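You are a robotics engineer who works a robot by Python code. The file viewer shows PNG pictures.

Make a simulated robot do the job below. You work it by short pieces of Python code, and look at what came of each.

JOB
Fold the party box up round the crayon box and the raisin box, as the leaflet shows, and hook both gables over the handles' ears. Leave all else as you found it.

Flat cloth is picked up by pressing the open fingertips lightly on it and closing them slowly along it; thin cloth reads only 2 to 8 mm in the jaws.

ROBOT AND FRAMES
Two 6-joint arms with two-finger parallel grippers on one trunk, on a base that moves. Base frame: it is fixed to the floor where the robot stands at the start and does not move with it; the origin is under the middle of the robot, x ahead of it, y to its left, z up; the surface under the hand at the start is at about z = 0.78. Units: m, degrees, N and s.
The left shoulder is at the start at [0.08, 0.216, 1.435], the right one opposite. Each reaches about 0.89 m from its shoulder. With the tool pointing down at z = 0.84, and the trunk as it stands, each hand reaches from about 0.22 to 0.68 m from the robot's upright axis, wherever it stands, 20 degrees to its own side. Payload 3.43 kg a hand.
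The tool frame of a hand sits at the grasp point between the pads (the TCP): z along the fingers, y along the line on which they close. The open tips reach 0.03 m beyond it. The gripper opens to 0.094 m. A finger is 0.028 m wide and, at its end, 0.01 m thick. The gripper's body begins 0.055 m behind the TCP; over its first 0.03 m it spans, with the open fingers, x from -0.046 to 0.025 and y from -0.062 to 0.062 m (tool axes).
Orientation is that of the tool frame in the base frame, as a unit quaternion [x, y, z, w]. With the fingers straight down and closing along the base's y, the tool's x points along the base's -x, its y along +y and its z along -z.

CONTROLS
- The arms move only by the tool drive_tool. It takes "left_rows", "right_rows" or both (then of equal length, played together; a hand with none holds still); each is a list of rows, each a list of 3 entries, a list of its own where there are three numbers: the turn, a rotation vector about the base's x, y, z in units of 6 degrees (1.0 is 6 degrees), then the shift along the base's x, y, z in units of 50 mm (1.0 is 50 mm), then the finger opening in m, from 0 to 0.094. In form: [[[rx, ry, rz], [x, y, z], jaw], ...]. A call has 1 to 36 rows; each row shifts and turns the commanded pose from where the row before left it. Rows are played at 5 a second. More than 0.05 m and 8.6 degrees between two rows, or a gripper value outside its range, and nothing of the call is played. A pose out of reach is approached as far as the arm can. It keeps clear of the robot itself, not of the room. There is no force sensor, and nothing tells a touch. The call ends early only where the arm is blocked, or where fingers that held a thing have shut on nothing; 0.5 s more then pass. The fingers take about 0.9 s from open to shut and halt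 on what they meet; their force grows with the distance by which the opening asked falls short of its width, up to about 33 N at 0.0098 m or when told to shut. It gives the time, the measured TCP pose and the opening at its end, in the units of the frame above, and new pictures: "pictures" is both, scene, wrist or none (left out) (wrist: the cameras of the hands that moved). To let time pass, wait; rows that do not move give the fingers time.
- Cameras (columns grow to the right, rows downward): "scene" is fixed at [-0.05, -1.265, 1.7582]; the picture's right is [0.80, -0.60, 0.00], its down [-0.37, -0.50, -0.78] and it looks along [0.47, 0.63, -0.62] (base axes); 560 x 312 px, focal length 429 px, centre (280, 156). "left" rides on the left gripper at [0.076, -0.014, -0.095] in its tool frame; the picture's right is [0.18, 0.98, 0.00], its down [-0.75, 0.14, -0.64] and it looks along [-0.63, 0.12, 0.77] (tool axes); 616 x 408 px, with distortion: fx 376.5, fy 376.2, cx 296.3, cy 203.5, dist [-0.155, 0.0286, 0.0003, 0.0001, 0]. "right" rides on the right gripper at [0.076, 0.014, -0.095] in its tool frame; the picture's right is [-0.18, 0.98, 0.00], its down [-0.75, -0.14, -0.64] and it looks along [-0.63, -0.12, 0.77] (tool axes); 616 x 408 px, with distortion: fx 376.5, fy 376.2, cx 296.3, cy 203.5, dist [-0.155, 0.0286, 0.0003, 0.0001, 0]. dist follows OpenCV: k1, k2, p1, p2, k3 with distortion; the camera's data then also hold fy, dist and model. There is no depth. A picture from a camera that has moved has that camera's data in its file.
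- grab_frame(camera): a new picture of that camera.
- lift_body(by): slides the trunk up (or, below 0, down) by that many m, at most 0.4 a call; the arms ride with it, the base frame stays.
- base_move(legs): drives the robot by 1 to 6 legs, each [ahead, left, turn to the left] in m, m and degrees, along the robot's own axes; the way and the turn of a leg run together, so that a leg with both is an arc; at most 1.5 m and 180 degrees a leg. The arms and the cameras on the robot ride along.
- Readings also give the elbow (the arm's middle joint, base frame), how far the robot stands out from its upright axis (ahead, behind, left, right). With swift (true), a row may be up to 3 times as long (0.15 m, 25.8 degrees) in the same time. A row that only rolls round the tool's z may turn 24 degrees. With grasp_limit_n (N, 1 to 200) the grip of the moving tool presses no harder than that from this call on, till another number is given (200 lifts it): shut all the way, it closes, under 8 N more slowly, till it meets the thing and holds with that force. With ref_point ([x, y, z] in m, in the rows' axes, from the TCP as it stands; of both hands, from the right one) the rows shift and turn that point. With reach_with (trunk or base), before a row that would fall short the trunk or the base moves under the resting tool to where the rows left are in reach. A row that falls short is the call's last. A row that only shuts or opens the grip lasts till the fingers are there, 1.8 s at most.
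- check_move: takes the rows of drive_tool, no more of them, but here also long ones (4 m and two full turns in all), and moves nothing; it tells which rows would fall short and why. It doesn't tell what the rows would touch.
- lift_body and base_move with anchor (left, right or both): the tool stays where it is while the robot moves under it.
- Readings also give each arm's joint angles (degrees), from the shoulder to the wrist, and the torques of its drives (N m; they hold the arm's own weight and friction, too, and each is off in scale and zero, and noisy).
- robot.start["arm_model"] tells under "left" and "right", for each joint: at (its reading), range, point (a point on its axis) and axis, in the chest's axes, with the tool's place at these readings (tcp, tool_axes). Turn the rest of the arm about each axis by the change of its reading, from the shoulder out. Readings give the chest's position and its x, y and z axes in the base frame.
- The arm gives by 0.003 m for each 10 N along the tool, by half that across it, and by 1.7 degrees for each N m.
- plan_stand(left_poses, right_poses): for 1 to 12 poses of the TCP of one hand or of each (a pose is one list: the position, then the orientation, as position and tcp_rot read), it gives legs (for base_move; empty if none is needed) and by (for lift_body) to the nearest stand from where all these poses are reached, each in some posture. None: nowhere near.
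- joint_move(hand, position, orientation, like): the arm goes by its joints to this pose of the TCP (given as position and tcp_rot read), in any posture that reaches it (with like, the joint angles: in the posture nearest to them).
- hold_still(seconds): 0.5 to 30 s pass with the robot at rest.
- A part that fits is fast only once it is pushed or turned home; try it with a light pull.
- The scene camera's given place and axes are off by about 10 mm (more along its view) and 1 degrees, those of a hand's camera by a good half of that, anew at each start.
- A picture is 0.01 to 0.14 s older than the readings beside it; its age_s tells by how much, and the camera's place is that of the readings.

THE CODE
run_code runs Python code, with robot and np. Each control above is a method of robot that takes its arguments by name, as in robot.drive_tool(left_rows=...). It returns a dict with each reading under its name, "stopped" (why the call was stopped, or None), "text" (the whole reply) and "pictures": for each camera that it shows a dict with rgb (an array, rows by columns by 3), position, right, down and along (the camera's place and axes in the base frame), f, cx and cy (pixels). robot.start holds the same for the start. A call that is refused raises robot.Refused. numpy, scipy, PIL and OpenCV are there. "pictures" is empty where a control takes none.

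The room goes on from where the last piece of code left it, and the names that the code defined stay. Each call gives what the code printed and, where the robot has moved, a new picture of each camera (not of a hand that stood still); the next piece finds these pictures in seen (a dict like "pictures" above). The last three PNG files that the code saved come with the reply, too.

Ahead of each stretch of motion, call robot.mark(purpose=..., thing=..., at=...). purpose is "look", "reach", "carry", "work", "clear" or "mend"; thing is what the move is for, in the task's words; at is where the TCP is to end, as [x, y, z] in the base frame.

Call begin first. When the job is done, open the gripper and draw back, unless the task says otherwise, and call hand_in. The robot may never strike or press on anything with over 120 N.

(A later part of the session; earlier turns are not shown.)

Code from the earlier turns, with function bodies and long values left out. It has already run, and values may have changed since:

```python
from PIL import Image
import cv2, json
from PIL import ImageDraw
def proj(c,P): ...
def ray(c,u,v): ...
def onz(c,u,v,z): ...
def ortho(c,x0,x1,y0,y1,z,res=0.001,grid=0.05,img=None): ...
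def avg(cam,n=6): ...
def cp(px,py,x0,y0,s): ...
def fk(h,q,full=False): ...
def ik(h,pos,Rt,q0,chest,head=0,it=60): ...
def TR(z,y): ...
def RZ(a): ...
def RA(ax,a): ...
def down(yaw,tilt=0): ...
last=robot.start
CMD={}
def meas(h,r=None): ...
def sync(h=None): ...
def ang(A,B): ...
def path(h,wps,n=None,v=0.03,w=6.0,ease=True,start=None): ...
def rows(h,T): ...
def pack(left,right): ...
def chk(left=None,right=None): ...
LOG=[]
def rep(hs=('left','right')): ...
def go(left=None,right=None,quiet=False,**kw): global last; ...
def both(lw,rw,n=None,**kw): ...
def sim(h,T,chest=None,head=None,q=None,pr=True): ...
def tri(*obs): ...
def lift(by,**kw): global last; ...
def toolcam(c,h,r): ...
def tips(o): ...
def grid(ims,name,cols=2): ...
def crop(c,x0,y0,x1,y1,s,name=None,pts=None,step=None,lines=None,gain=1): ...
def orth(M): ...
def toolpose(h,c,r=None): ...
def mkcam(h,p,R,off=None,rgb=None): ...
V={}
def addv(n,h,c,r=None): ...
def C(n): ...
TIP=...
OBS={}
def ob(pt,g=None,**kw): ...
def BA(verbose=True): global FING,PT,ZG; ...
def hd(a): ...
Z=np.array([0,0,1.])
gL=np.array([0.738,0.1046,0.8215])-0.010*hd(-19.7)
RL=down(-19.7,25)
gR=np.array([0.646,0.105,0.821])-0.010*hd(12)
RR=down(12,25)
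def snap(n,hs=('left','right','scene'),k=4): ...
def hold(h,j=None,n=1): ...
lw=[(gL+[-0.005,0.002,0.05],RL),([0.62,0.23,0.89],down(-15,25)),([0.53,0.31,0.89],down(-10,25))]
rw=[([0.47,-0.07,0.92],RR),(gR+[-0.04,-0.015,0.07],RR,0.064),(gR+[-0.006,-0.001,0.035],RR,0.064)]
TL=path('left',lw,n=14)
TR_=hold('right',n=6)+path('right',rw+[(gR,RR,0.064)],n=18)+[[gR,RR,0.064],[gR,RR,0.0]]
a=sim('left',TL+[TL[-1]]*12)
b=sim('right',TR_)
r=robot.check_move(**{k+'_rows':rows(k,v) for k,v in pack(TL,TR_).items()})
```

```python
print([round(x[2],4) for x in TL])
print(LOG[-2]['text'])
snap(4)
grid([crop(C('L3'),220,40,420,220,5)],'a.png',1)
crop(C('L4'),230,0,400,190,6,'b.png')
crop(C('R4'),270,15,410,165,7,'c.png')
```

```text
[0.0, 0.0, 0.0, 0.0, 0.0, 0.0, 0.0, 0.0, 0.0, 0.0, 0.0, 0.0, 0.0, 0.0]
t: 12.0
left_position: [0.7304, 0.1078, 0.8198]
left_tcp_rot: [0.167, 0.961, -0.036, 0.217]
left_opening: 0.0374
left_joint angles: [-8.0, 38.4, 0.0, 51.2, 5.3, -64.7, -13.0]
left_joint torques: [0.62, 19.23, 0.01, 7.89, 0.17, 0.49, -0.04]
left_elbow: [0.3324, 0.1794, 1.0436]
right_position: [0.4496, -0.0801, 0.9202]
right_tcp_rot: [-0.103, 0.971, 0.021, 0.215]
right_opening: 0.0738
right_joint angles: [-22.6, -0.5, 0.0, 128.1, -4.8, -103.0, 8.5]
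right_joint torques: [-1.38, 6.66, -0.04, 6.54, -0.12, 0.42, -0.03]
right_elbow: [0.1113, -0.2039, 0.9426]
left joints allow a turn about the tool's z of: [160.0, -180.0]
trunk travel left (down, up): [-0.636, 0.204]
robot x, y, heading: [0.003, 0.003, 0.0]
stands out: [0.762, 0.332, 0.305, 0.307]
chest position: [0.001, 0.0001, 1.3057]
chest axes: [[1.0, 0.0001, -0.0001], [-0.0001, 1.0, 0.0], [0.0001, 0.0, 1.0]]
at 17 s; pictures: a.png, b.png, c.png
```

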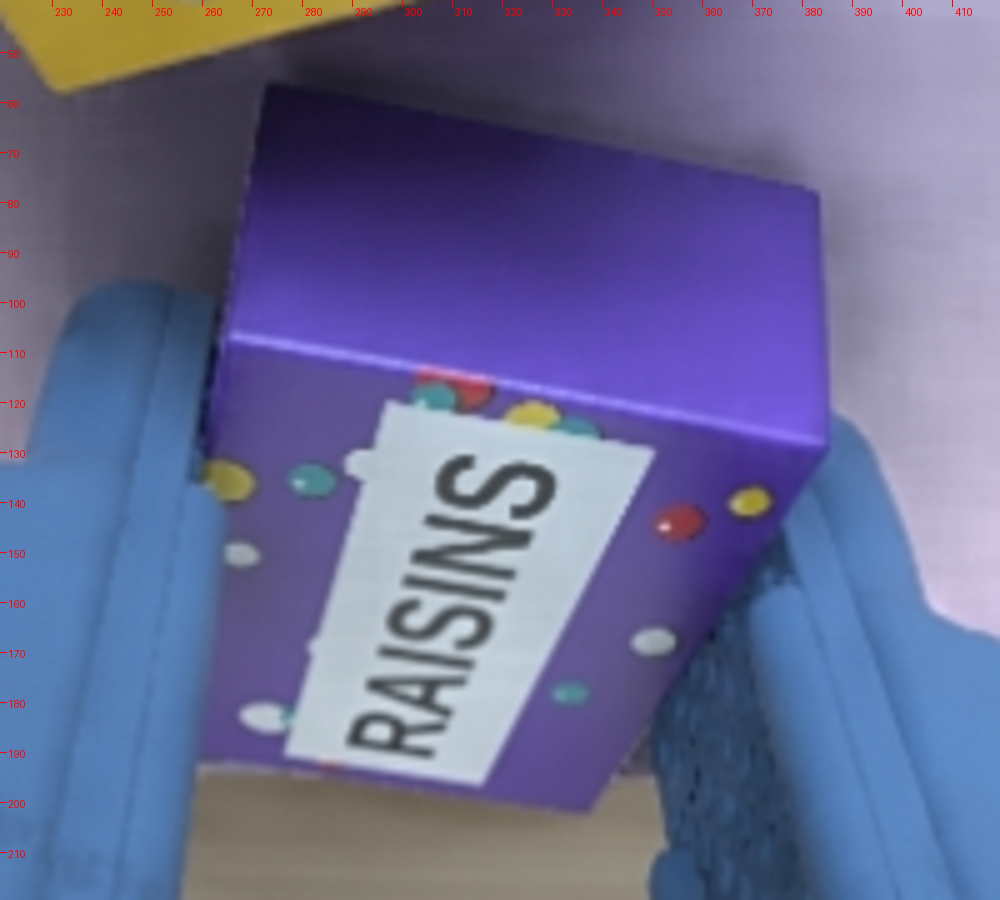

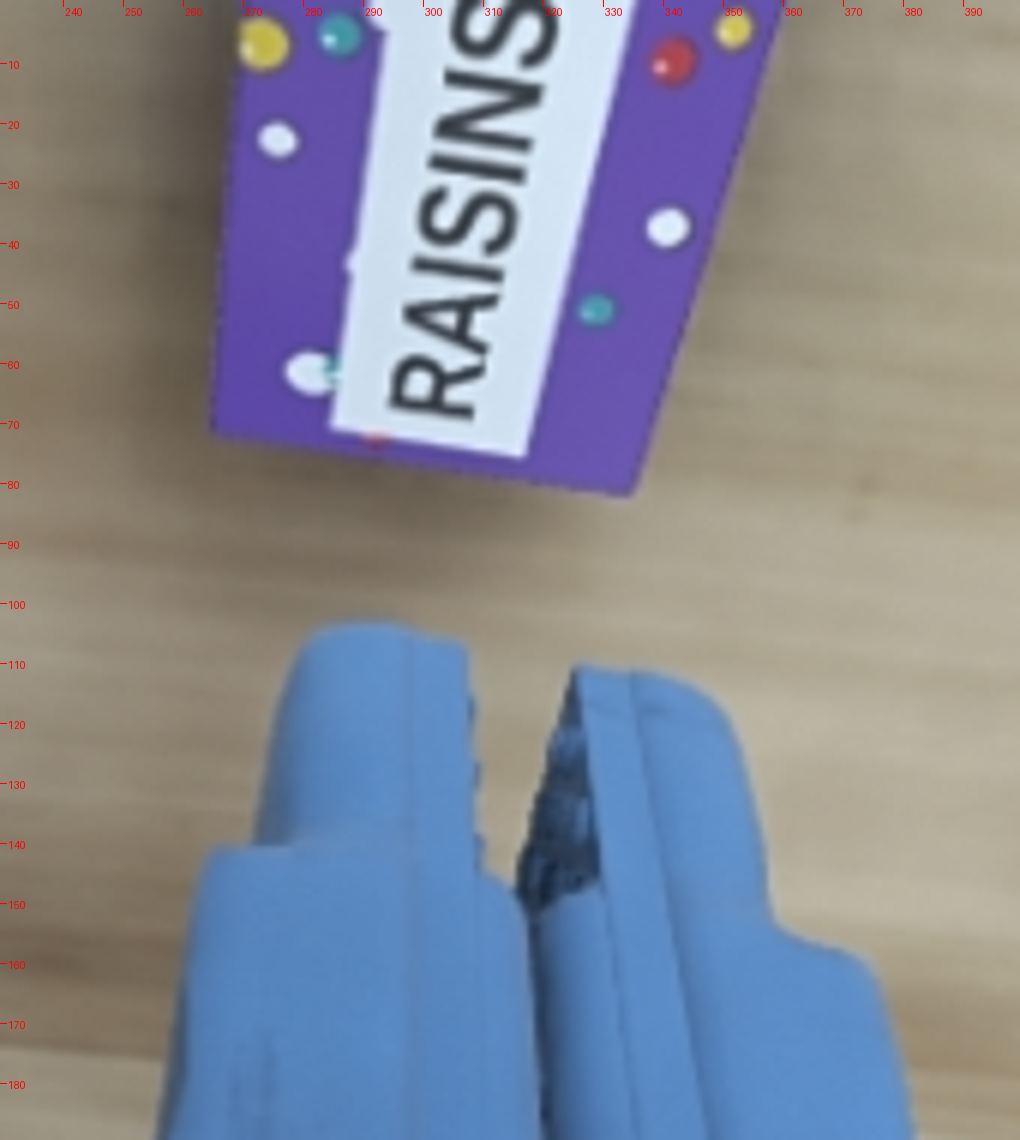

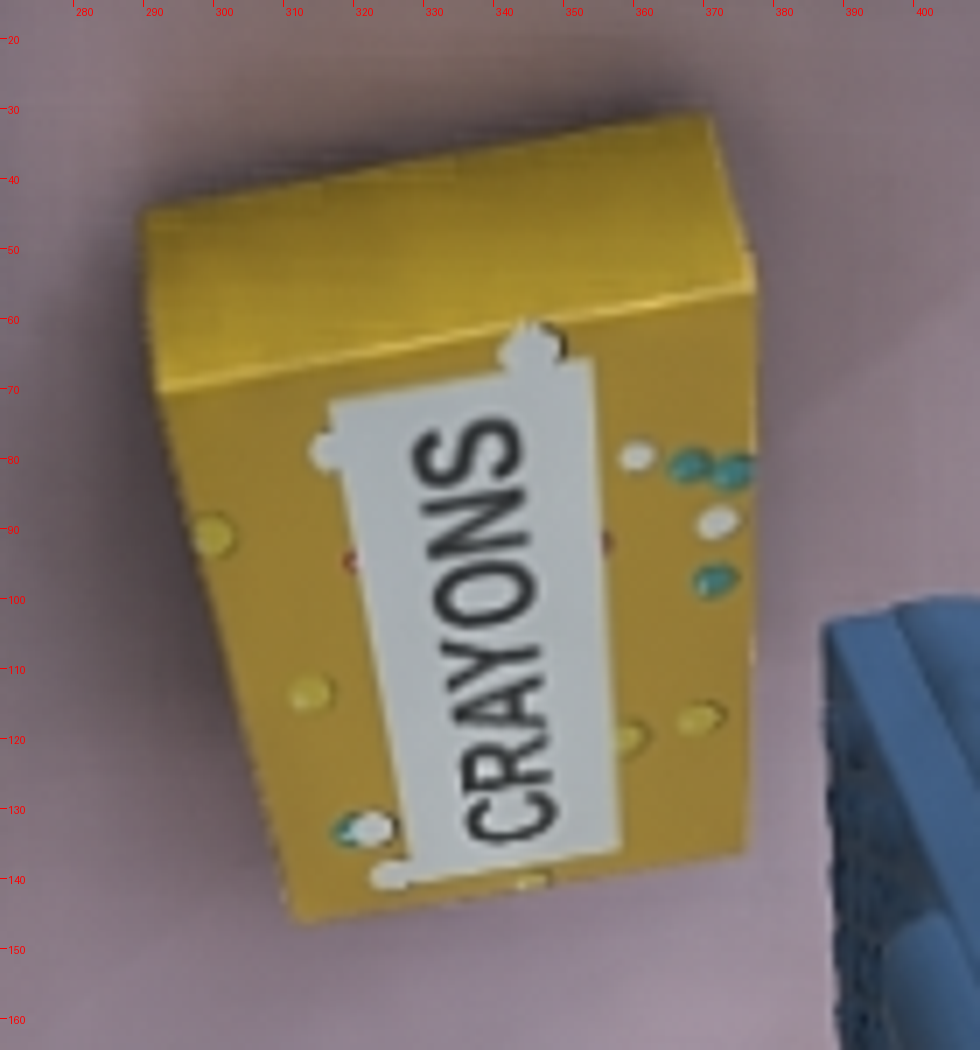

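```python
TIP+=[('left',0.0,(1,-1),(307.2,106.5)),('left',0.0,(1,1),(325.4,110.2))]
ob('r4',L3=(265.2,106.7)); ob('r5',L3=(385.4,128)); ob('r2',L3=(337.5,202.3)); ob('r3',L3=(350.3,167.8)); ob('r6',L3=(272.7,56))
for k in ['r4','r5','r2','r3','r6']: OBS[k].pop('L3')
ob('c3',L3=(231.5,58.5))
addv('R4','right',avg('right')); addv('L4','left',avg('left'))
for k,p in dict(c1=(158,390),c2=(757,287),c3=(292,924),c4=(747,851),c5=(709,111),c6=(140,213),c7=(364,829),c8=(621,849)).items(): ob(k,R4=cp(*p,270,15,7))
BA()
tc=mkcam('left',np.zeros(3),np.eye(3))
def onplane(c,uv,p0,n):
    d=ray(c,*uv); n=np.array(n,float); return c['position']+d*((np.array(p0)-c['position'])@n)/(d@n)
for nm,uv in [('tip-',(307.2,106.5)),('tip+',(325.4,110.2)),('rail-',(309.5,144.8)),('rail-b',(315.5,148)),('rail+',(329.3,147.5)),('railmid',(319.8,188)),('padback',(335,111.3)),('outer',(350.5,118)),('outer2',(358,153)),('step',(375,160))]:
    print(nm,onplane(tc,uv,[0.014,0,0],[1,0,0]))
h,p,R,_=V['L3']
for uv in [(265.2,106.7),(385.4,128),(337.5,202.3)]:
    q=onz(C('L3'),*uv,ZG['rt']); print(q,R.T@(q-p))
for k in ['c1','c2','c3','c4','r1','r2','r4','r5']: print(k,PT[k])
grid([crop(C('R0'),20,130,220,350,4,gain=1.4),crop(C('R0'),410,80,610,300,4,gain=1.4)],'a.png')
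crop(C('L4'),200,80,440,300,5,'b.png')
```

```text
tip right 0.0738 -1 1 [ 1.2564 -1.3719]
tip left 0.094 -1 -1 [0.2929 1.0166]
tip left 0.069 1 -1 [-1.4779 -0.354 ]
tip left 0.069 1 1 [1.2876 0.2898]
cost 40.64528878554401 {'left': array([ 0.    , -0.0052, -0.0085, -0.0025,  0.0014, -0.0083]), 'right': array([ 0.0004,  0.0008,  0.0024, -0.0067, -0.0059, -0.0007]), 'scene': array([-0.0082, -0.0065, -0.0061,  0.003 ,  0.0101,  0.0032])} [0.0032 0.0144 0.0302] {'card': np.float64(0.783284618952969), 'ct': np.float64(0.8040933027780551), 'rt': np.float64(0.8078161119316525), 'tr': np.float64(0.7849274788958115)}
sd [0.0006 0.0006 0.0008 0.0036 0.0034 0.0019 0.0005 0.0004 0.0008 0.0023 0.0028 0.0015 0.006  0.003  0.0081 0.0039 0.0037 0.0044 0.0002 0.0001 0.0005 0.0016
 0.001  0.0012 0.0012]
tip- [ 0.014  -0.0035  0.0312]
tip+ [0.014  0.0037 0.0309]
rail- [ 0.014  -0.0033  0.0026]
rail-b [ 0.014  -0.0013  0.0013]
rail+ [0.014  0.0034 0.0031]
railmid [ 0.014  -0.0009 -0.0199]
padback [0.014  0.0077 0.0316]
outer [0.014  0.0136 0.0282]
outer2 [0.014  0.0133 0.0028]
step [0.014  0.0189 0.0003]
[0.7021 0.0971 0.8078] [ 0.0256 -0.0195  0.0008]
[0.7147 0.1328 0.8078] [0.0259 0.0185 0.0008]
[0.769  0.1138 0.8078] [-0.0261  0.0188  0.0255]
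c1 [0.6109 0.0755 0.8041]
c2 [0.6013 0.1197 0.8041]
c3 [0.6852 0.0908 0.804 ]
c4 [0.6753 0.1355 0.804 ]
r1 [0.755  0.0782 0.8078]
r2 [0.768  0.1141 0.8078]
r4 [0.7021 0.0972 0.8078]
r5 [0.7143 0.1327 0.8078]
at 17 s; pictures: a.png, b.png
```

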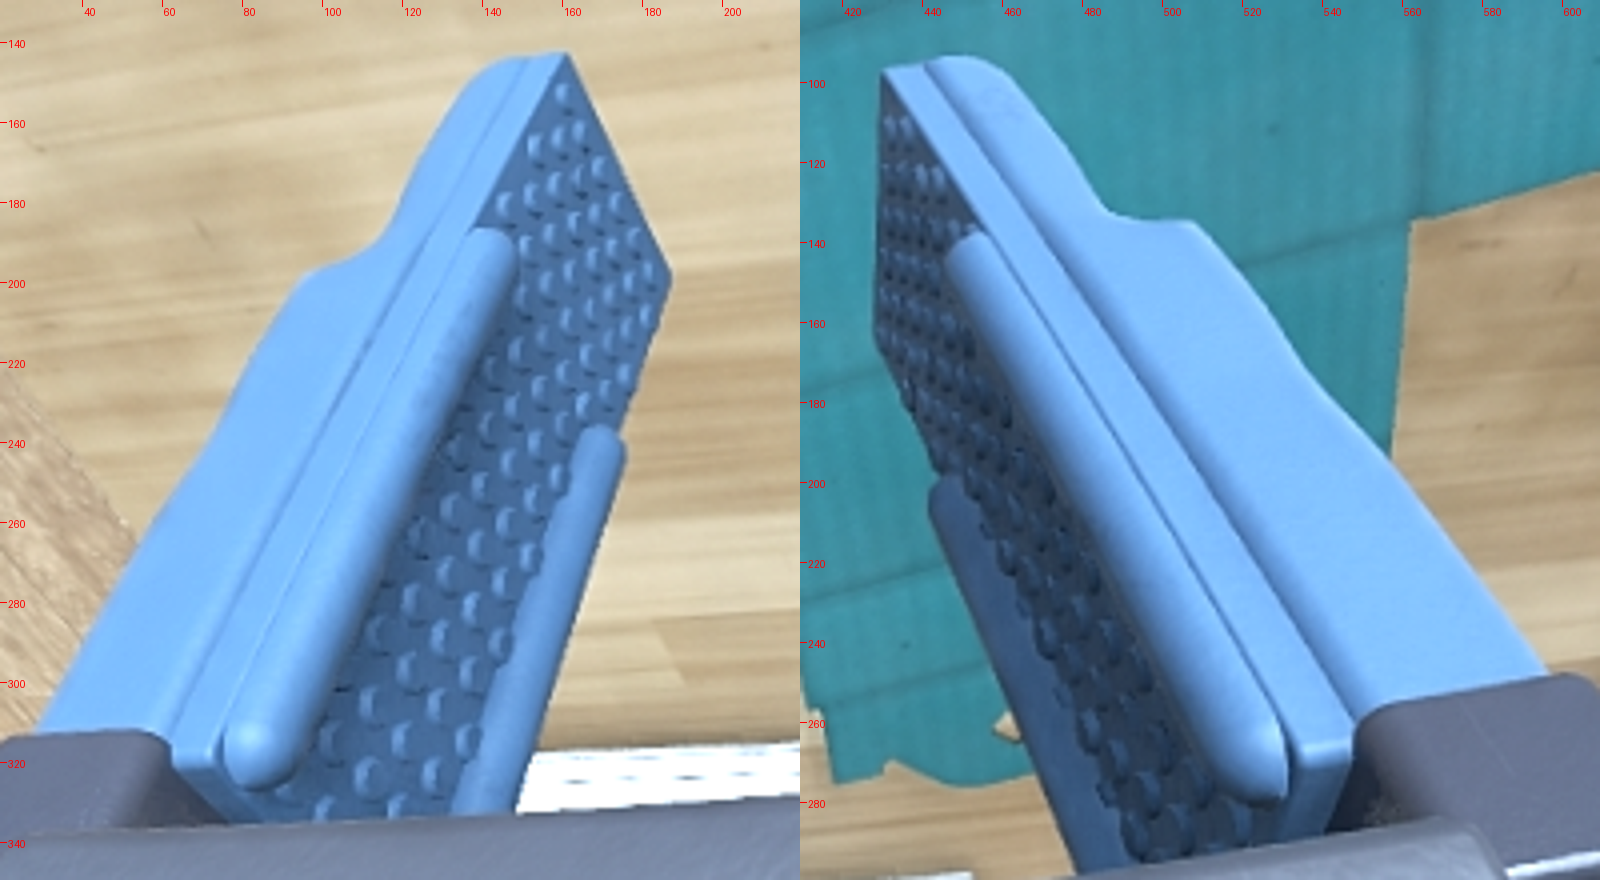

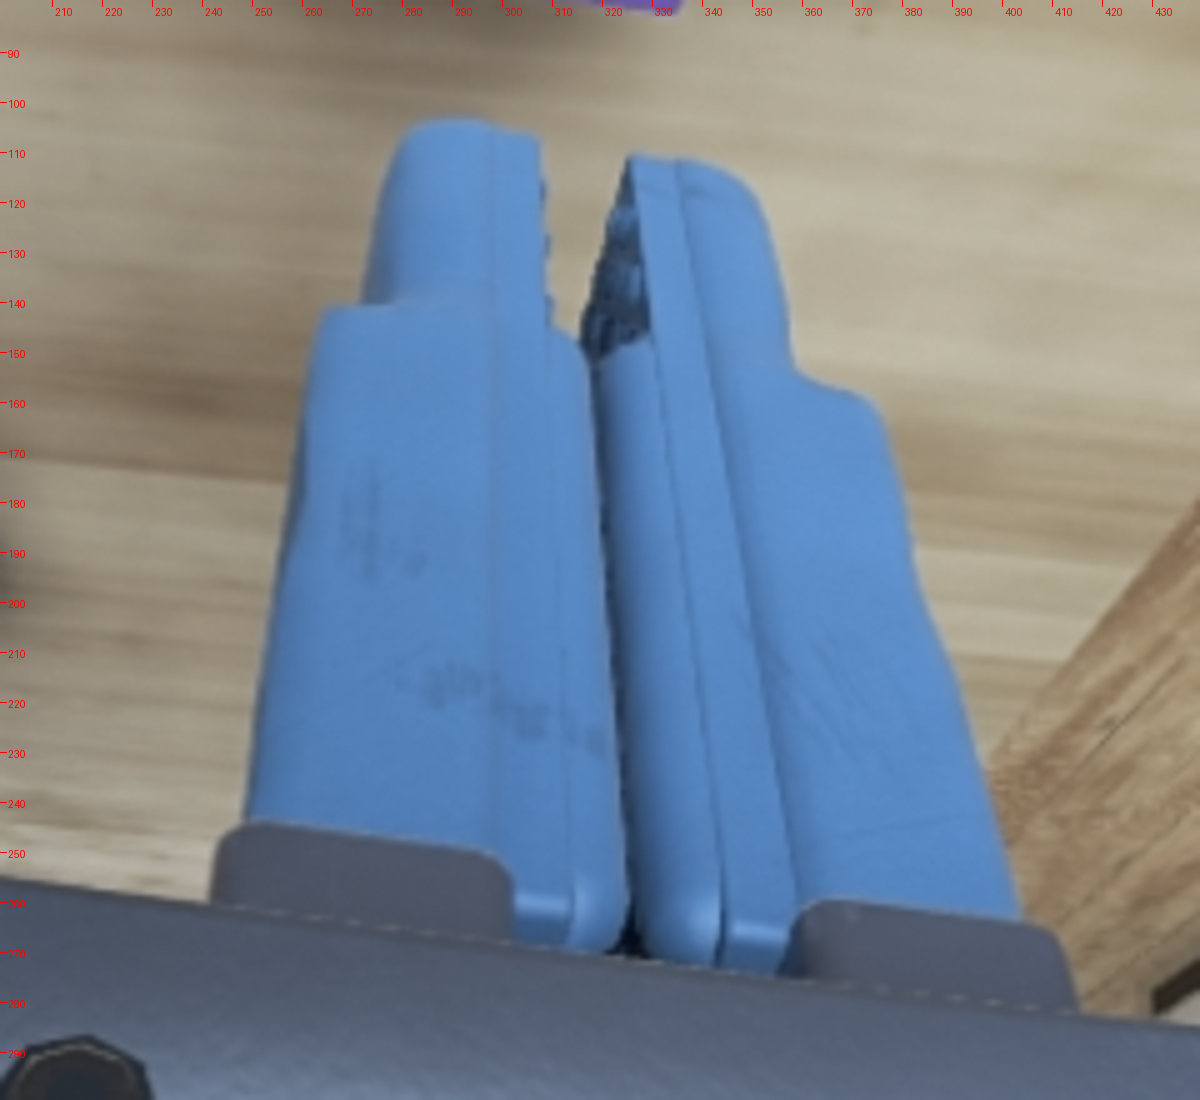

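```python
zt=ZG['card']-0.0016+0.023
a=onz(C('L4'),264.3,71.6,zt); b=onz(C('L4'),335.2,82.2,zt); c_=onz(C('L4'),360,0,zt)
print(a,b,c_,np.linalg.norm(a-b)); yw=np.degrees(np.arctan2(*(b-c_)[[1,0]])); print(yw)
cen=(a+b)/2-0.028*hd(yw)
RL=down(yw,12); gL=np.r_[cen[:2],0.8205]-0.004*hd(yw); print(gL)
gR=np.array([0.6432,0.1054,0.8225])-0.009*hd(12)
CMD['left'][2]=0.0; CMD['right'][2]=0.064
TL=path('left',[(gL+[-0.002,0,0.04],down(yw,17),0.056),(gL,RL,0.056)],n=11)
for i,x in enumerate(TL): x[2]=0.056
TR_=path('right',[(gR+[-0.008,-0.002,0.035],RR,0.06),(gR,RR,0.06)],n=11)
sim('left',TL); sim('right',TR_)
robot.mark(purpose='mend',thing='raisin box',at=gL.tolist())
go(left=TL+[[gL,RL,0.056],[gL,RL,0]],right=TR_+[[gR,RR,0.06],[gR,RR,0]],grasp_limit_n=14); snap(5)
```

```text
[0.5663 0.2799 0.8047] [0.5714 0.3184 0.8047] [0.5193 0.3252 0.8047] 0.038814242131471874
-7.386424901709198
[0.5372 0.3033 0.8205]
left maxerr 0.0001 min [ 13.   8.   0.  96.   4. -99. -23.] max [ 16.  12.   0. 111.  10. -96. -19.] step 2.0 elbow zmin 0.952 end [ 13.  12.   0.  96.   4. -97. -19.]
right maxerr 0.0000 min [-33.  25.   0.  58.  -9. -89.  20.] max [-33.  35.   0.  88.  -9. -69.  22.] step 4.0 elbow zmin 0.994 end [-33.  35.   0.  58.  -9. -69.  22.]
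t 21.4 chest [0.0012, -0.0, 1.3057]
left p [0.5361 0.305  0.8203] err mm [-1.1  1.7 -0.2] rot [ 0.12  0.26 -0.21] open 0.0371 q [12.8, 12.0, 0.0, 96.0, 4.0, -96.9, -19.6] tq [0.28, 11.61, 0.24, 7.2, 0.11, 0.5, -0.01]
right p [0.6351 0.1033 0.822 ] err mm [ 0.7 -0.2 -0.5] rot [ 0.08 -0.07 -0.11] open 0.0441 q [-32.6, 35.1, 0.0, 57.6, -9.3, -69.3, 22.3] tq [-1.49, 18.53, -0.03, 7.7, -0.23, 0.38, -0.04]
at 21 s; pictures: scene, right, left
```

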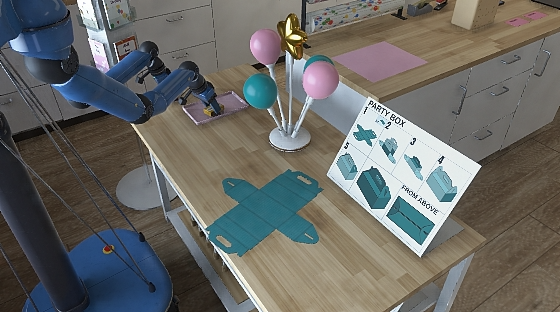

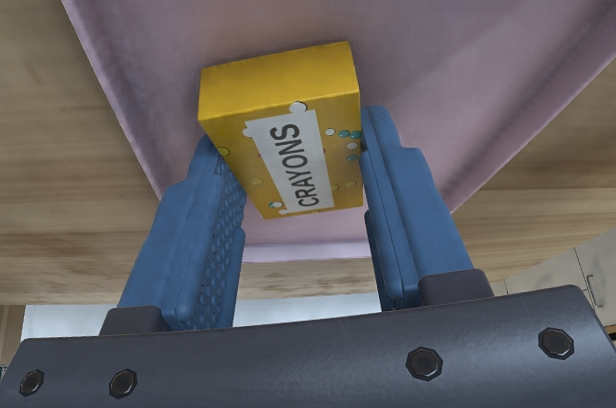

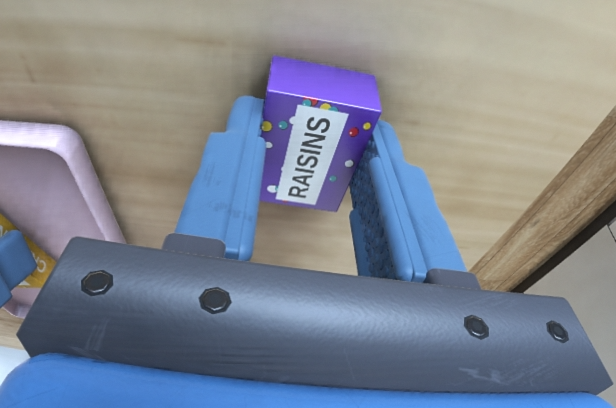

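```python
robot.mark(purpose='carry',thing='raisin box and crayon box',at=(gL+0.025*Z).tolist())
go(**both([(gL+0.025*Z,)],[(gR+0.025*Z,)],n=4)); snap(6,k=2)
last=robot.hold_still(seconds=1.0); snap(7,k=2); rep()
grid([crop(C('L%d'%i),220,40,420,230,3) for i in (5,6,7)]+[crop(C('R%d'%i),190,30,390,220,3) for i in (5,6,7)],'a.png',3)
```

```text
t 22.5 chest [0.0013, 0.0001, 1.3057]
left p [0.5369 0.3045 0.8455] err mm [-0.3  1.2  0. ] rot [ 0.23  0.14 -0.2 ] open 0.0371 q [12.8, 13.0, 0.0, 99.2, 4.0, -101.1, -19.2] tq [0.28, 12.88, 0.24, 7.32, 0.12, 0.27, 0.0]
right p [0.6353 0.1027 0.847 ] err mm [ 0.9 -0.8 -0.5] rot [ 0.08 -0.07 -0.11] open 0.0441 q [-32.7, 35.0, 0.0, 62.1, -9.0, -73.6, 21.6] tq [-1.32, 19.01, -0.14, 7.31, -0.25, 0.38, -0.02]
left p [0.537  0.3045 0.8452] err mm [-0.2  1.2 -0.3] rot [ 0.23  0.14 -0.2 ] open 0.0371 q [12.8, 13.0, 0.0, 99.2, 4.0, -101.0, -19.2] tq [0.4, 12.59, 0.36, 7.61, 0.06, 0.36, 0.06]
right p [0.6354 0.1026 0.8466] err mm [ 1.  -0.9 -0.9] rot [ 0.08 -0.07 -0.11] open 0.0441 q [-32.7, 35.0, 0.0, 62.1, -9.0, -73.6, 21.6] tq [-1.53, 18.48, -0.01, 7.57, -0.24, 0.39, -0.06]
at 24 s; pictures: scene, right, left, a.png
```

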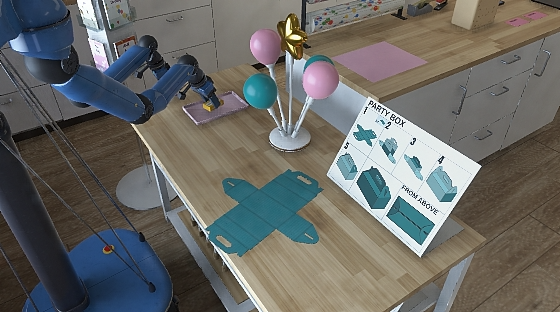

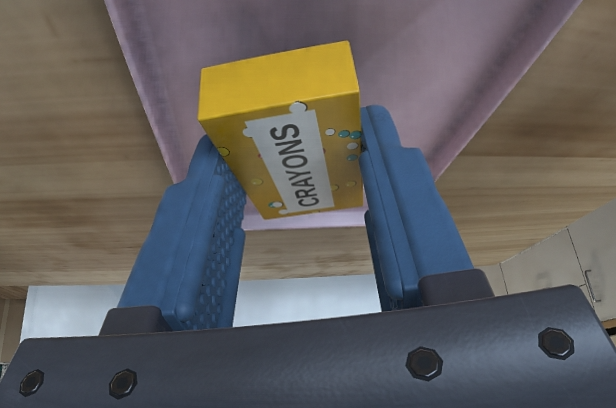

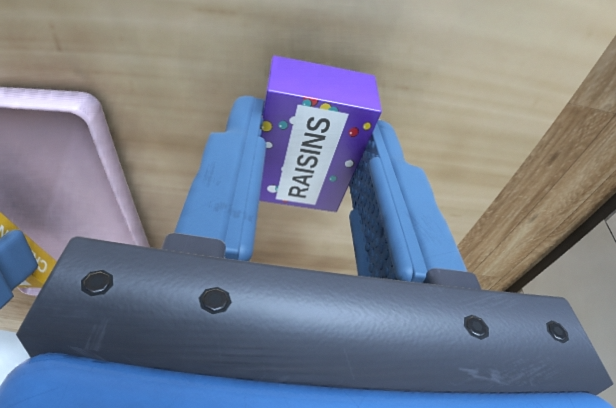

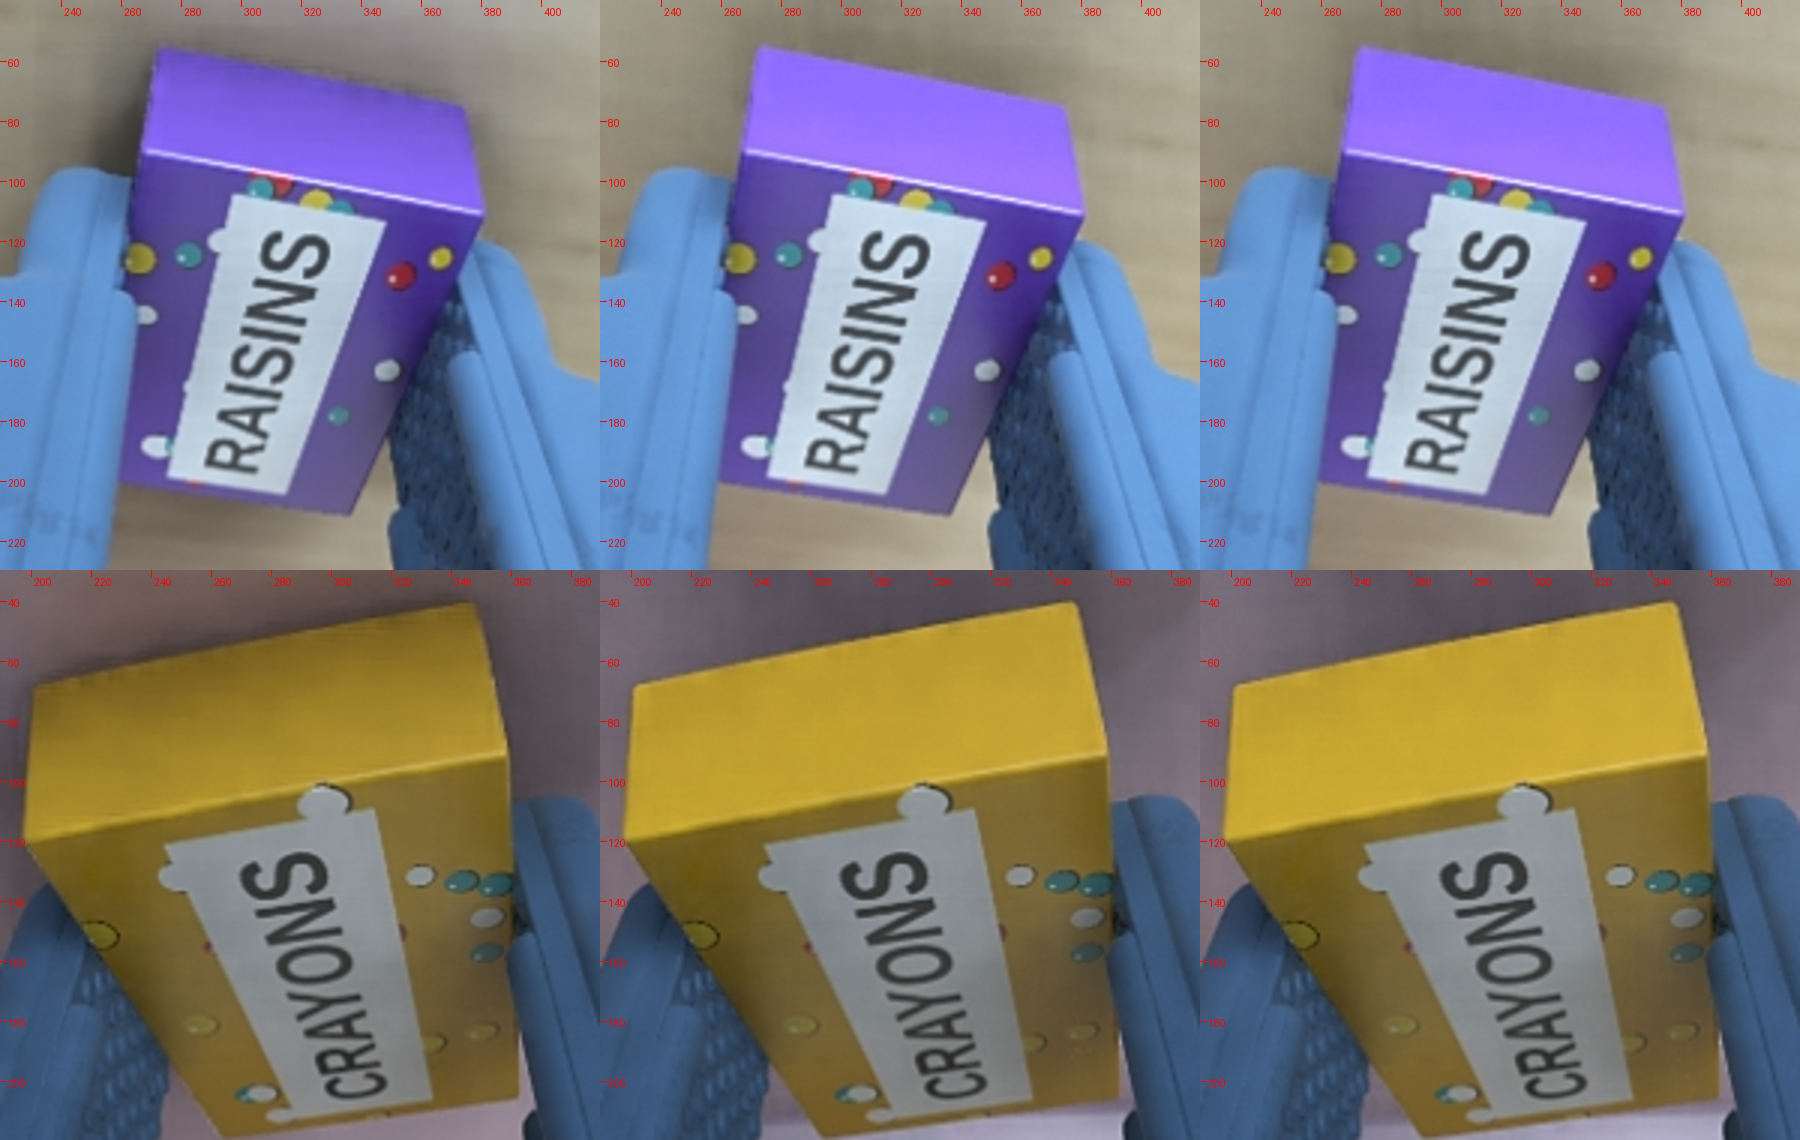

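```python
TIP=[t for t in TIP if t[1]>0]
TIP+=[('right',.0651,(1,1),cp(822,624,270,15,7))]
BA()
class Box: pass
ZT=0.780
def frame(x,y,yaw):
    b=Box(); b.o=np.array([x,y,ZT]); b.yaw=yaw; b.R=RZ(yaw); b.P=lambda u,v,w: b.o+b.R@np.array([u,v,w]); return b
B0=frame(0.4905,-0.486,10.8)
HW,LW,LR,LH,HL,LE,LG=0.044,0.0655,0.043,0.054,0.0795,0.067,0.055
def e2(a): return np.array([np.cos(np.radians(a)),np.sin(np.radians(a))])
def chain(a1,a2,a3):
    k=np.array([HW,0.0008])+LW*e2(a1); hb=k+LR*e2(a1+a2); return k,hb,a1+a2-a3
def edgepose(B,a1,a2,a3,v=0,s=0.0465):
    k,hb,ph=chain(a1,a2,a3); q=hb+s*e2(ph)+0.029*e2(ph+90); n=e2(ph+90); t=e2(ph)
    return [B.P(q[0],v,q[1]),B.R@TR([-n[0],0,-n[1]],[-t[0],0,-t[1]]),0]
def facepose(B,a1,a2,a3,v=0,s=0.037):
    k,hb,ph=chain(a1,a2,a3); q=hb+s*e2(ph); t=e2(ph); n=e2(ph+90)
    return [B.P(-q[0],v,q[1]),B.R@TR([t[0],0,-t[1]],[n[0],0,-n[1]]),0]
B1=frame(0.39,-0.57,10.8); B2=frame(0.475,-0.57,10.8)
for ch in [(-0.06,-0.50,1.306),(-0.08,-0.48,1.28),(-0.05,-0.54,1.306)]:
    print(ch)
    W=[[B0.P(0,-0.035,0.042),down(100.8,25),0],[B1.P(0.2,0,0.08),down(100.8),0]]+[edgepose(B1,*a) for a in [(0,0,0),(20,25,10),(50,60,50),(90,90,90),(110,100,110)]]+[[B2.P(-0.2,0,0.12),facepose(B2,40,0,0)[1],0],[B2.P(-0.2,0,0.04),facepose(B2,40,0,0)[1],0]]+[facepose(B2,*a) for a in [(30,20,0),(90,90,90),(110,100,110)]]
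    T=path('right',W[1:],start=W[0]); Q,E,PP=sim('right',T,chest=ch,q=[0,20,0,80,20,-90,100])
    for q,p in list(zip(Q,PP))[::8]: print(q.round(),p[2],p[4])
    W=[[B0.P(0,0.043,0.042),down(10.8,12),0],[B0.P(0,0.115,0.035),down(-79.2,20),0],[B1.P(0,0.115,0.035),down(-79.2,20),0],[B2.P(0,0.115,0.035),down(-79.2,20),0]]
    sim('left',path('left',W[1:],start=W[0]),chest=ch)
```

```text
tip right 0.0738 -1 1 [ 0.4066 -1.1655]
tip left 0.094 -1 -1 [0.0479 1.0609]
cost 21.020398227363415 {'left': array([-0.0038, -0.0043, -0.0025, -0.0012,  0.0016, -0.0077]), 'right': array([-0.003 ,  0.0001,  0.0082, -0.0086, -0.0052, -0.0007]), 'scene': array([-0.0071, -0.0045, -0.0077,  0.002 ,  0.0119,  0.0072])} [0.001  0.0138 0.0299] {'card': np.float64(0.7814045385082348), 'ct': np.float64(0.8020275162858493), 'rt': np.float64(0.8047985292123243), 'tr': np.float64(0.7827664057015289)}
sd [0.0007 0.0006 0.0011 0.0035 0.0034 0.0018 0.0006 0.0004 0.001  0.0023 0.0027 0.0015 0.0059 0.003  0.0082 0.0039 0.0037 0.0044 0.0003 0.0001 0.0005 0.0016
 0.001  0.0013 0.0012]
(-0.06, -0.5, 1.306)
right maxerr 0.5356 min [ -44.  -40.    0.   43. -130. -115.  -83.] max [-13.  44.   0. 140.  23. -19. 172.] step 173.0 elbow zmin 0.942 end [ -17.   31.    0.   74.    1. -115.  -83.]
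[-13.  28.   0.  72.  23. -98. 172.] [ 0.2154 -0.6711  1.0021] [ 0.5266 -0.6002  1.0209]
[-18.  43.   0.  49.   0. -93. 172.] [ 0.2827 -0.6309  1.0687] [ 0.5862 -0.5331  1.0459]
[-20.  17.   0.  94.  -5. -80. 172.] [ 0.155  -0.6663  0.9715] [ 0.4458 -0.56    1.0513]
[-29. -21.   0. 120. -36. -29. 172.] [-0.0652 -0.7624  0.955 ] [ 0.2147 -0.6084  0.9679]
[-44. -37.   0. 119. -83. -33.  -1.] [-0.1151 -0.8473  0.9944] [ 0.1062 -0.6313  0.9133]
[-37. -37.   0. 126. -28. -46. -52.] [-0.1293 -0.8279  0.9933] [ 0.1243 -0.6369  0.9549]
[ -21.    2.    0.  118.   -3. -102.  -81.] [ 0.0667 -0.6981  0.9454] [ 0.3404 -0.5957  1.0751]
[ -17.   29.    0.   79.    1. -115.  -83.] [ 0.2186 -0.6543  1.0072] [ 0.5184 -0.5617  1.0687]
left maxerr 0.0001 min [ -21.    0.    0.   91.   -6. -100.  -72.] max [ -3.  16.   0. 108.  20. -93.  28.] step 6.0 elbow zmin 0.944 end [-14.  13.   0.  92.  18. -96. -62.]
(-0.08, -0.48, 1.28)
right maxerr 0.4579 min [ -31.  -39.    0.   42.  -33. -102.   93.] max [-10.  47.   0. 143. 164. 115. 172.] step 143.0 elbow zmin 0.916 end [-14.  34.   0.  74. 164. 115.  93.]
[ -10.   31.    0.   72.   23. -102.  172.] [ 0.2137 -0.6569  0.9879] [ 0.5266 -0.6001  1.0209]
[-15.  47.   0.  48.   0. -94. 172.] [ 0.2783 -0.6184  1.0585] [ 0.5862 -0.533   1.0459]
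[-17.  21.   0.  94.  -3. -83. 172.] [ 0.1545 -0.6486  0.9538] [ 0.4458 -0.56    1.0513]
[-22. -19.   0. 124. -21. -31. 172.] [-0.0788 -0.728   0.9259] [ 0.2143 -0.6074  0.968 ]
[-31. -37.   0. 124. 110.  21. 162.] [-0.1631 -0.7942  0.9695] [ 0.1062 -0.6312  0.9133]
[-25. -36.   0. 131. 164.  47. 110.] [-0.1647 -0.7733  0.9645] [ 0.1243 -0.6369  0.9549]
[-17.   6.   0. 120. 164. 107.  95.] [ 0.0696 -0.6749  0.9232] [ 0.3368 -0.5953  1.0798]
[-15.  32.   0.  79. 164. 115.  93.] [ 0.2169 -0.6393  0.9932] [ 0.5158 -0.5617  1.0762]
left maxerr 0.0001 min [ -22.    5.    0.   88.   -6. -102.  -69.] max [ -5.  21.   0. 107.  20. -96.  29.] step 6.0 elbow zmin 0.922 end [-16.  17.   0.  90.  18. -98. -59.]
(-0.05, -0.54, 1.306)
right maxerr 0.5854 min [ -59.  -36.    0.   40. -118. -115.  -79.] max [-17.  46.   0. 138.  23. -28. 172.] step 174.0 elbow zmin 0.942 end [ -21.   32.    0.   72.    2. -114.  -79.]
[-17.  28.   0.  72.  23. -97. 172.] [ 0.222  -0.6955  1.0026] [ 0.5266 -0.6002  1.0209]
[-22.  45.   0.  47.   0. -92. 172.] [ 0.2905 -0.6514  1.0741] [ 0.5862 -0.5331  1.0459]
[-25.  18.   0.  92.  -7. -80. 172.] [ 0.1651 -0.6921  0.974 ] [ 0.4458 -0.5601  1.0513]
[-39. -19.   0. 118. -49. -36. 172.] [-0.0352 -0.8074  0.9515] [ 0.2146 -0.6084  0.9674]
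[-58. -33.   0. 117. -81. -47.  -2.] [-0.0573 -0.8973  0.982 ] [ 0.1062 -0.6312  0.9134]
[-51. -33.   0. 125. -37. -56. -38.] [-0.0741 -0.8861  0.9823] [ 0.1243 -0.6369  0.9549]
[ -27.    3.    0.  117.   -5. -102.  -76.] [ 0.0802 -0.7297  0.9463] [ 0.3404 -0.5957  1.0751]
[ -22.   30.    0.   78.    2. -115.  -79.] [ 0.2264 -0.6777  1.0096] [ 0.5184 -0.5617  1.0687]
left maxerr 0.0001 min [ -16.   -3.    0.   94.   -5. -102.  -77.] max [  3.  12.   0. 111.  20. -94.  23.] step 6.0 elbow zmin 0.942 end [ -9.  10.   0.  96.  19. -99. -66.]
at 24 s; pictures: none, as the robot has not moved
```

```python
for ch in [(-0.06,-0.50,1.306),(-0.07,-0.54,1.306)]:
    print(ch)
    W=[[B0.P(0,-0.035,0.042),down(100.8,25),0],[B1.P(0.2,0,0.08),down(100.8),0]]+[edgepose(B1,*a) for a in [(0,0,0),(20,25,10),(50,60,50),(90,90,90),(110,100,110)]]+[[B2.P(-0.2,0,0.12),facepose(B2,40,0,0)[1],0],[B2.P(-0.2,0,0.04),facepose(B2,40,0,0)[1],0]]+[facepose(B2,*a) for a in [(30,20,0),(90,90,90)]]
    T=path('right',W[1:],start=W[0]); Q,E,PP=sim('right',T,chest=ch,q=[0,20,0,80,20,-90,-90])
    for q,p in list(zip(Q,PP))[::4]: print(q.round(),p[2],p[4])
```

```text
(-0.06, -0.5, 1.306)
right maxerr 0.0014 min [ -44.  -40.    0.   42. -132. -115.  -84.] max [-13.  44.   0. 140.  23. -24.  44.] step 29.0 elbow zmin 0.942 end [ -18.   23.    0.   93.    0. -115.  -83.]
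[-13.  28.   0.  73.  23. -98. -84.] [ 0.2152 -0.6709  1.002 ] [ 0.5263 -0.5997  1.0212]
[-15.  39.   0.  60.  11. -98. -84.] [ 0.266  -0.6498  1.046 ] [ 0.5747 -0.5672  1.0584]
[-18.  44.   0.  49.   0. -92. -83.] [ 0.2829 -0.6307  1.069 ] [ 0.5862 -0.5326  1.0447]
[-19.  32.   0.  65.  -2. -86. -82.] [ 0.2331 -0.644   1.0197] [ 0.5361 -0.5421  1.0256]
[-20.  17.   0.  94.  -5. -80. -81.] [ 0.1532 -0.6666  0.9708] [ 0.4435 -0.5598  1.0517]
[-24.  -2.   0. 117. -12. -63. -77.] [ 0.0438 -0.7051  0.9428] [ 0.3216 -0.583   1.0437]
[-30. -22.   0. 120. -40. -30. -49.] [-0.0654 -0.7654  0.9555] [ 0.2106 -0.6042  0.966 ]
[ -39.  -27.    0.   99. -132.  -38.   44.] [-0.0839 -0.799   0.967 ] [ 0.1424 -0.617   0.8331]
[-44. -37.   0. 119. -81. -33.  -3.] [-0.1157 -0.8481  0.995 ] [ 0.1058 -0.6316  0.9158]
[-40. -39.   0. 137. -32. -50. -51.] [-0.1334 -0.8442  1.0016] [ 0.1115 -0.6386  1.0098]
[-37. -37.   0. 127. -28. -47. -53.] [-0.1294 -0.828   0.9933] [ 0.1243 -0.6369  0.9562]
[-27. -21.   0. 133. -10. -75. -75.] [-0.0675 -0.7594  0.9552] [ 0.2087 -0.6208  1.0374]
[-21.  -2.   0. 122.  -4. -99. -81.] [ 0.0447 -0.706   0.9429] [ 0.3175 -0.6     1.0719]
[ -19.   14.    0.  106.   -1. -111.  -83.] [ 0.1354 -0.6764  0.963 ] [ 0.4148 -0.5815  1.0861]
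(-0.07, -0.54, 1.306)
right maxerr 0.0001 min [ -52.  -33.    0.   22. -122. -113.  -82.] max [-17.  55.   0. 137.  23. -31.  35.] step 22.0 elbow zmin 0.942 end [ -22.   26.    0.   87.    0. -113.  -79.]
[-17.  31.   0.  66.  23. -95. -82.] [ 0.2203 -0.6921  1.0157] [ 0.5263 -0.5997  1.0212]
[-18.  43.   0.  51.  11. -93. -82.] [ 0.2715 -0.6684  1.0683] [ 0.5747 -0.5672  1.0584]
[-21.  51.   0.  35.   0. -86. -80.] [ 0.2935 -0.6459  1.1058] [ 0.5862 -0.5326  1.0447]
[-22.  37.   0.  57.  -2. -82. -79.] [ 0.2401 -0.6623  1.0399] [ 0.5361 -0.5421  1.0256]
[-24.  21.   0.  88.  -7. -78. -77.] [ 0.1594 -0.6881  0.981 ] [ 0.4435 -0.5598  1.0517]
[-29.   2.   0. 112. -16. -64. -72.] [ 0.0553 -0.7305  0.9456] [ 0.3216 -0.583   1.0437]
[-37. -17.   0. 116. -47. -35. -41.] [-0.0443 -0.7964  0.9482] [ 0.2106 -0.6042  0.966 ]
[ -46.  -22.    0.   96. -122.  -43.   35.] [-0.0614 -0.8301  0.9568] [ 0.1424 -0.617   0.8331]
[-52. -31.   0. 117. -78. -42.  -6.] [-0.0862 -0.8797  0.9774] [ 0.1058 -0.6316  0.9158]
[-49. -32.   0. 134. -38. -58. -44.] [-0.0974 -0.879   0.9806] [ 0.1115 -0.6386  1.0098]
[-46. -31.   0. 124. -33. -54. -44.] [-0.0972 -0.8666  0.9761] [ 0.1243 -0.6369  0.9562]
[-34. -16.   0. 129. -14. -78. -68.] [-0.0454 -0.7931  0.948 ] [ 0.2087 -0.6208  1.0374]
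[-27.   2.   0. 118.  -6. -99. -76.] [ 0.0554 -0.7326  0.9455] [ 0.3175 -0.6     1.0719]
[ -23.   17.    0.  101.   -2. -110.  -78.] [ 0.1408 -0.6993  0.971 ] [ 0.4148 -0.5815  1.0861]
at 24 s; pictures: none, as the robot has not moved
```

```python
def ok(**T):
    r=robot.check_move(**{k+'_rows':rows(k,v) for k,v in pack(T.get('left'),T.get('right')).items()})
    for k in T: sim(k,T[k])
    if 'every row is in reach' not in r['text']: raise RuntimeError(r['text'])
T=both([([0.53,0.20,0.868],down(10.8,12))],[([0.60,0.06,0.872],down(25,25)),([0.535,-0.08,0.872],down(100.8,25))])
ok(**T)
robot.mark(purpose='carry',thing='crayon box and raisin box',at=[0.535,-0.08,0.872])
go(**T)
robot.mark(purpose='carry',thing='crayon box and raisin box',at=[0.465,-0.60,0.872])
r=robot.base_move(legs=[[-0.07,-0.52,0]]); last=r; LOG.append(r); print(r['text']); sync(); snap(8)
```

```text
left maxerr 0.0001 min [  -3.   11.    0.  100.   -3. -105.  -18.] max [  12.   13.    0.  106.    4. -101.   13.] step 2.0 elbow zmin 0.958 end [  -3.   11.    0.  106.   -3. -105.   13.]
right maxerr 0.0000 min [ -32.   17.    0.   68.   -7. -111.  -85.] max [ -6.  32.   0.  96.  27. -76.  18.] step 7.0 elbow zmin 0.969 end [  -6.   21.    0.   90.   27. -111.  -85.]
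t 27.9 chest [0.0014, -0.0, 1.3057]
left p [0.53   0.2012 0.8683] err mm [0.  1.2 0.3] rot [-0.13  0.58 -0.19] open 0.0371 q [-3.1, 11.7, 0.0, 105.3, -2.9, -105.6, 12.7] tq [0.43, 12.39, 0.01, 7.41, 0.04, 0.3, 0.0]
right p [ 0.5353 -0.0795  0.8706] err mm [ 0.3  0.5 -1.4] rot [ 0.03 -0.16  0.05] open 0.0441 q [-6.1, 20.8, 0.0, 89.9, 26.7, -110.6, -85.2] tq [-1.39, 14.31, -0.01, 6.81, 0.42, -0.11, -0.02]
t: 31.2
left_position: [0.4604, -0.3207, 0.8688]
left_tcp_rot: [-0.094, 0.99, 0.01, 0.1]
left_opening: 0.0371
left_joint angles: [-3.1, 11.7, 0.0, 105.3, -2.9, -105.6, 12.7]
left_joint torques: [0.77, 12.05, 0.21, 7.25, 0.0, 0.35, 0.02]
left_elbow: [0.1218, -0.3111, 0.9571]
right_position: [0.4663, -0.6026, 0.8707]
right_tcp_rot: [0.753, -0.621, -0.167, -0.139]
right_opening: 0.0441
right_joint angles: [-6.1, 20.8, 0.0, 89.9, 26.7, -110.6, -85.1]
right_joint torques: [-1.8, 14.32, -0.09, 6.74, 0.48, -0.07, -0.03]
right_elbow: [0.1743, -0.7227, 0.9786]
trunk travel left (down, up): [-0.637, 0.203]
robot x, y, heading: [-0.0711, -0.5206, 0.2]
stands out: [0.601, 0.359, 0.322, 0.326]
chest position: [-0.0671, -0.5243, 1.3058]
chest axes: [[1.0, 0.0034, -0.0008], [-0.0034, 1.0, 0.0015], [0.0008, -0.0015, 1.0]]
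at 31 s; pictures: scene, right, left
```

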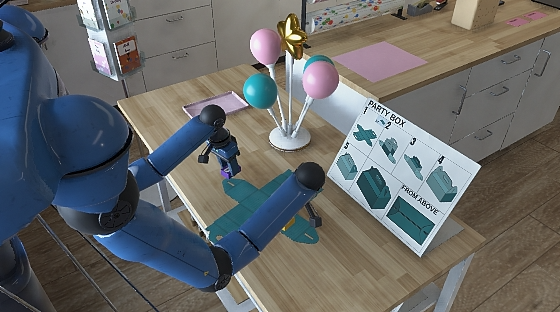

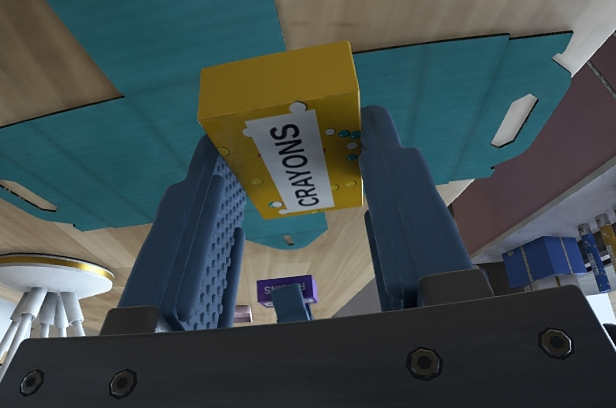

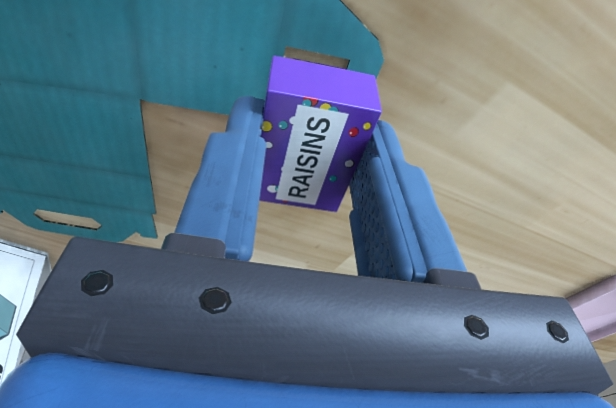

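```python
def orthoB(c,B,u0,u1,v0,v1,w=0.0016,res=0.0004,g=0.02,gain=1):
    us=np.arange(u1,u0,-res); vs=np.arange(v1,v0,-res); U,Vv=np.meshgrid(us,vs,indexing='ij')
    P=B.o+np.stack([U,Vv,np.full_like(U,w)],-1)@B.R.T
    uv=proj(c,P).astype(np.float32)
    o=cv2.remap(np.clip(c['rgb']*float(gain),0,255).astype(np.uint8),uv[...,0],uv[...,1],cv2.INTER_CUBIC)
    im=Image.fromarray(o); d=ImageDraw.Draw(im)
    for u in np.arange(np.ceil(u0/g)*g,u1,g):
        d.text((0,(u1-u)/res),'%.0f'%(u*1000),fill='yellow')
        for v in np.arange(np.ceil(v0/g)*g,v1,g):
            a,b=(v1-v)/res,(u1-u)/res; d.line([a-3,b,a+3,b],fill='red'); d.line([a,b-3,a,b+3],fill='red')
    for v in np.arange(np.ceil(v0/g)*g,v1,g): d.text(((v1-v)/res,0),'%.0f'%(v*1000),fill='yellow')
    return im
orthoB(C('R8'),B0,-0.22,0.22,-0.21,0.21,gain=1.6).save('a.png')
orthoB(C('L8'),B0,-0.06,0.22,-0.07,0.21,res=0.00025).save('b.png')
orthoB(C('R0'),B0,-0.06,0.22,-0.21,0.10,res=0.00025,gain=1.3).save('c.png')
```

```text
at 31 s; pictures: a.png, b.png, c.png
```

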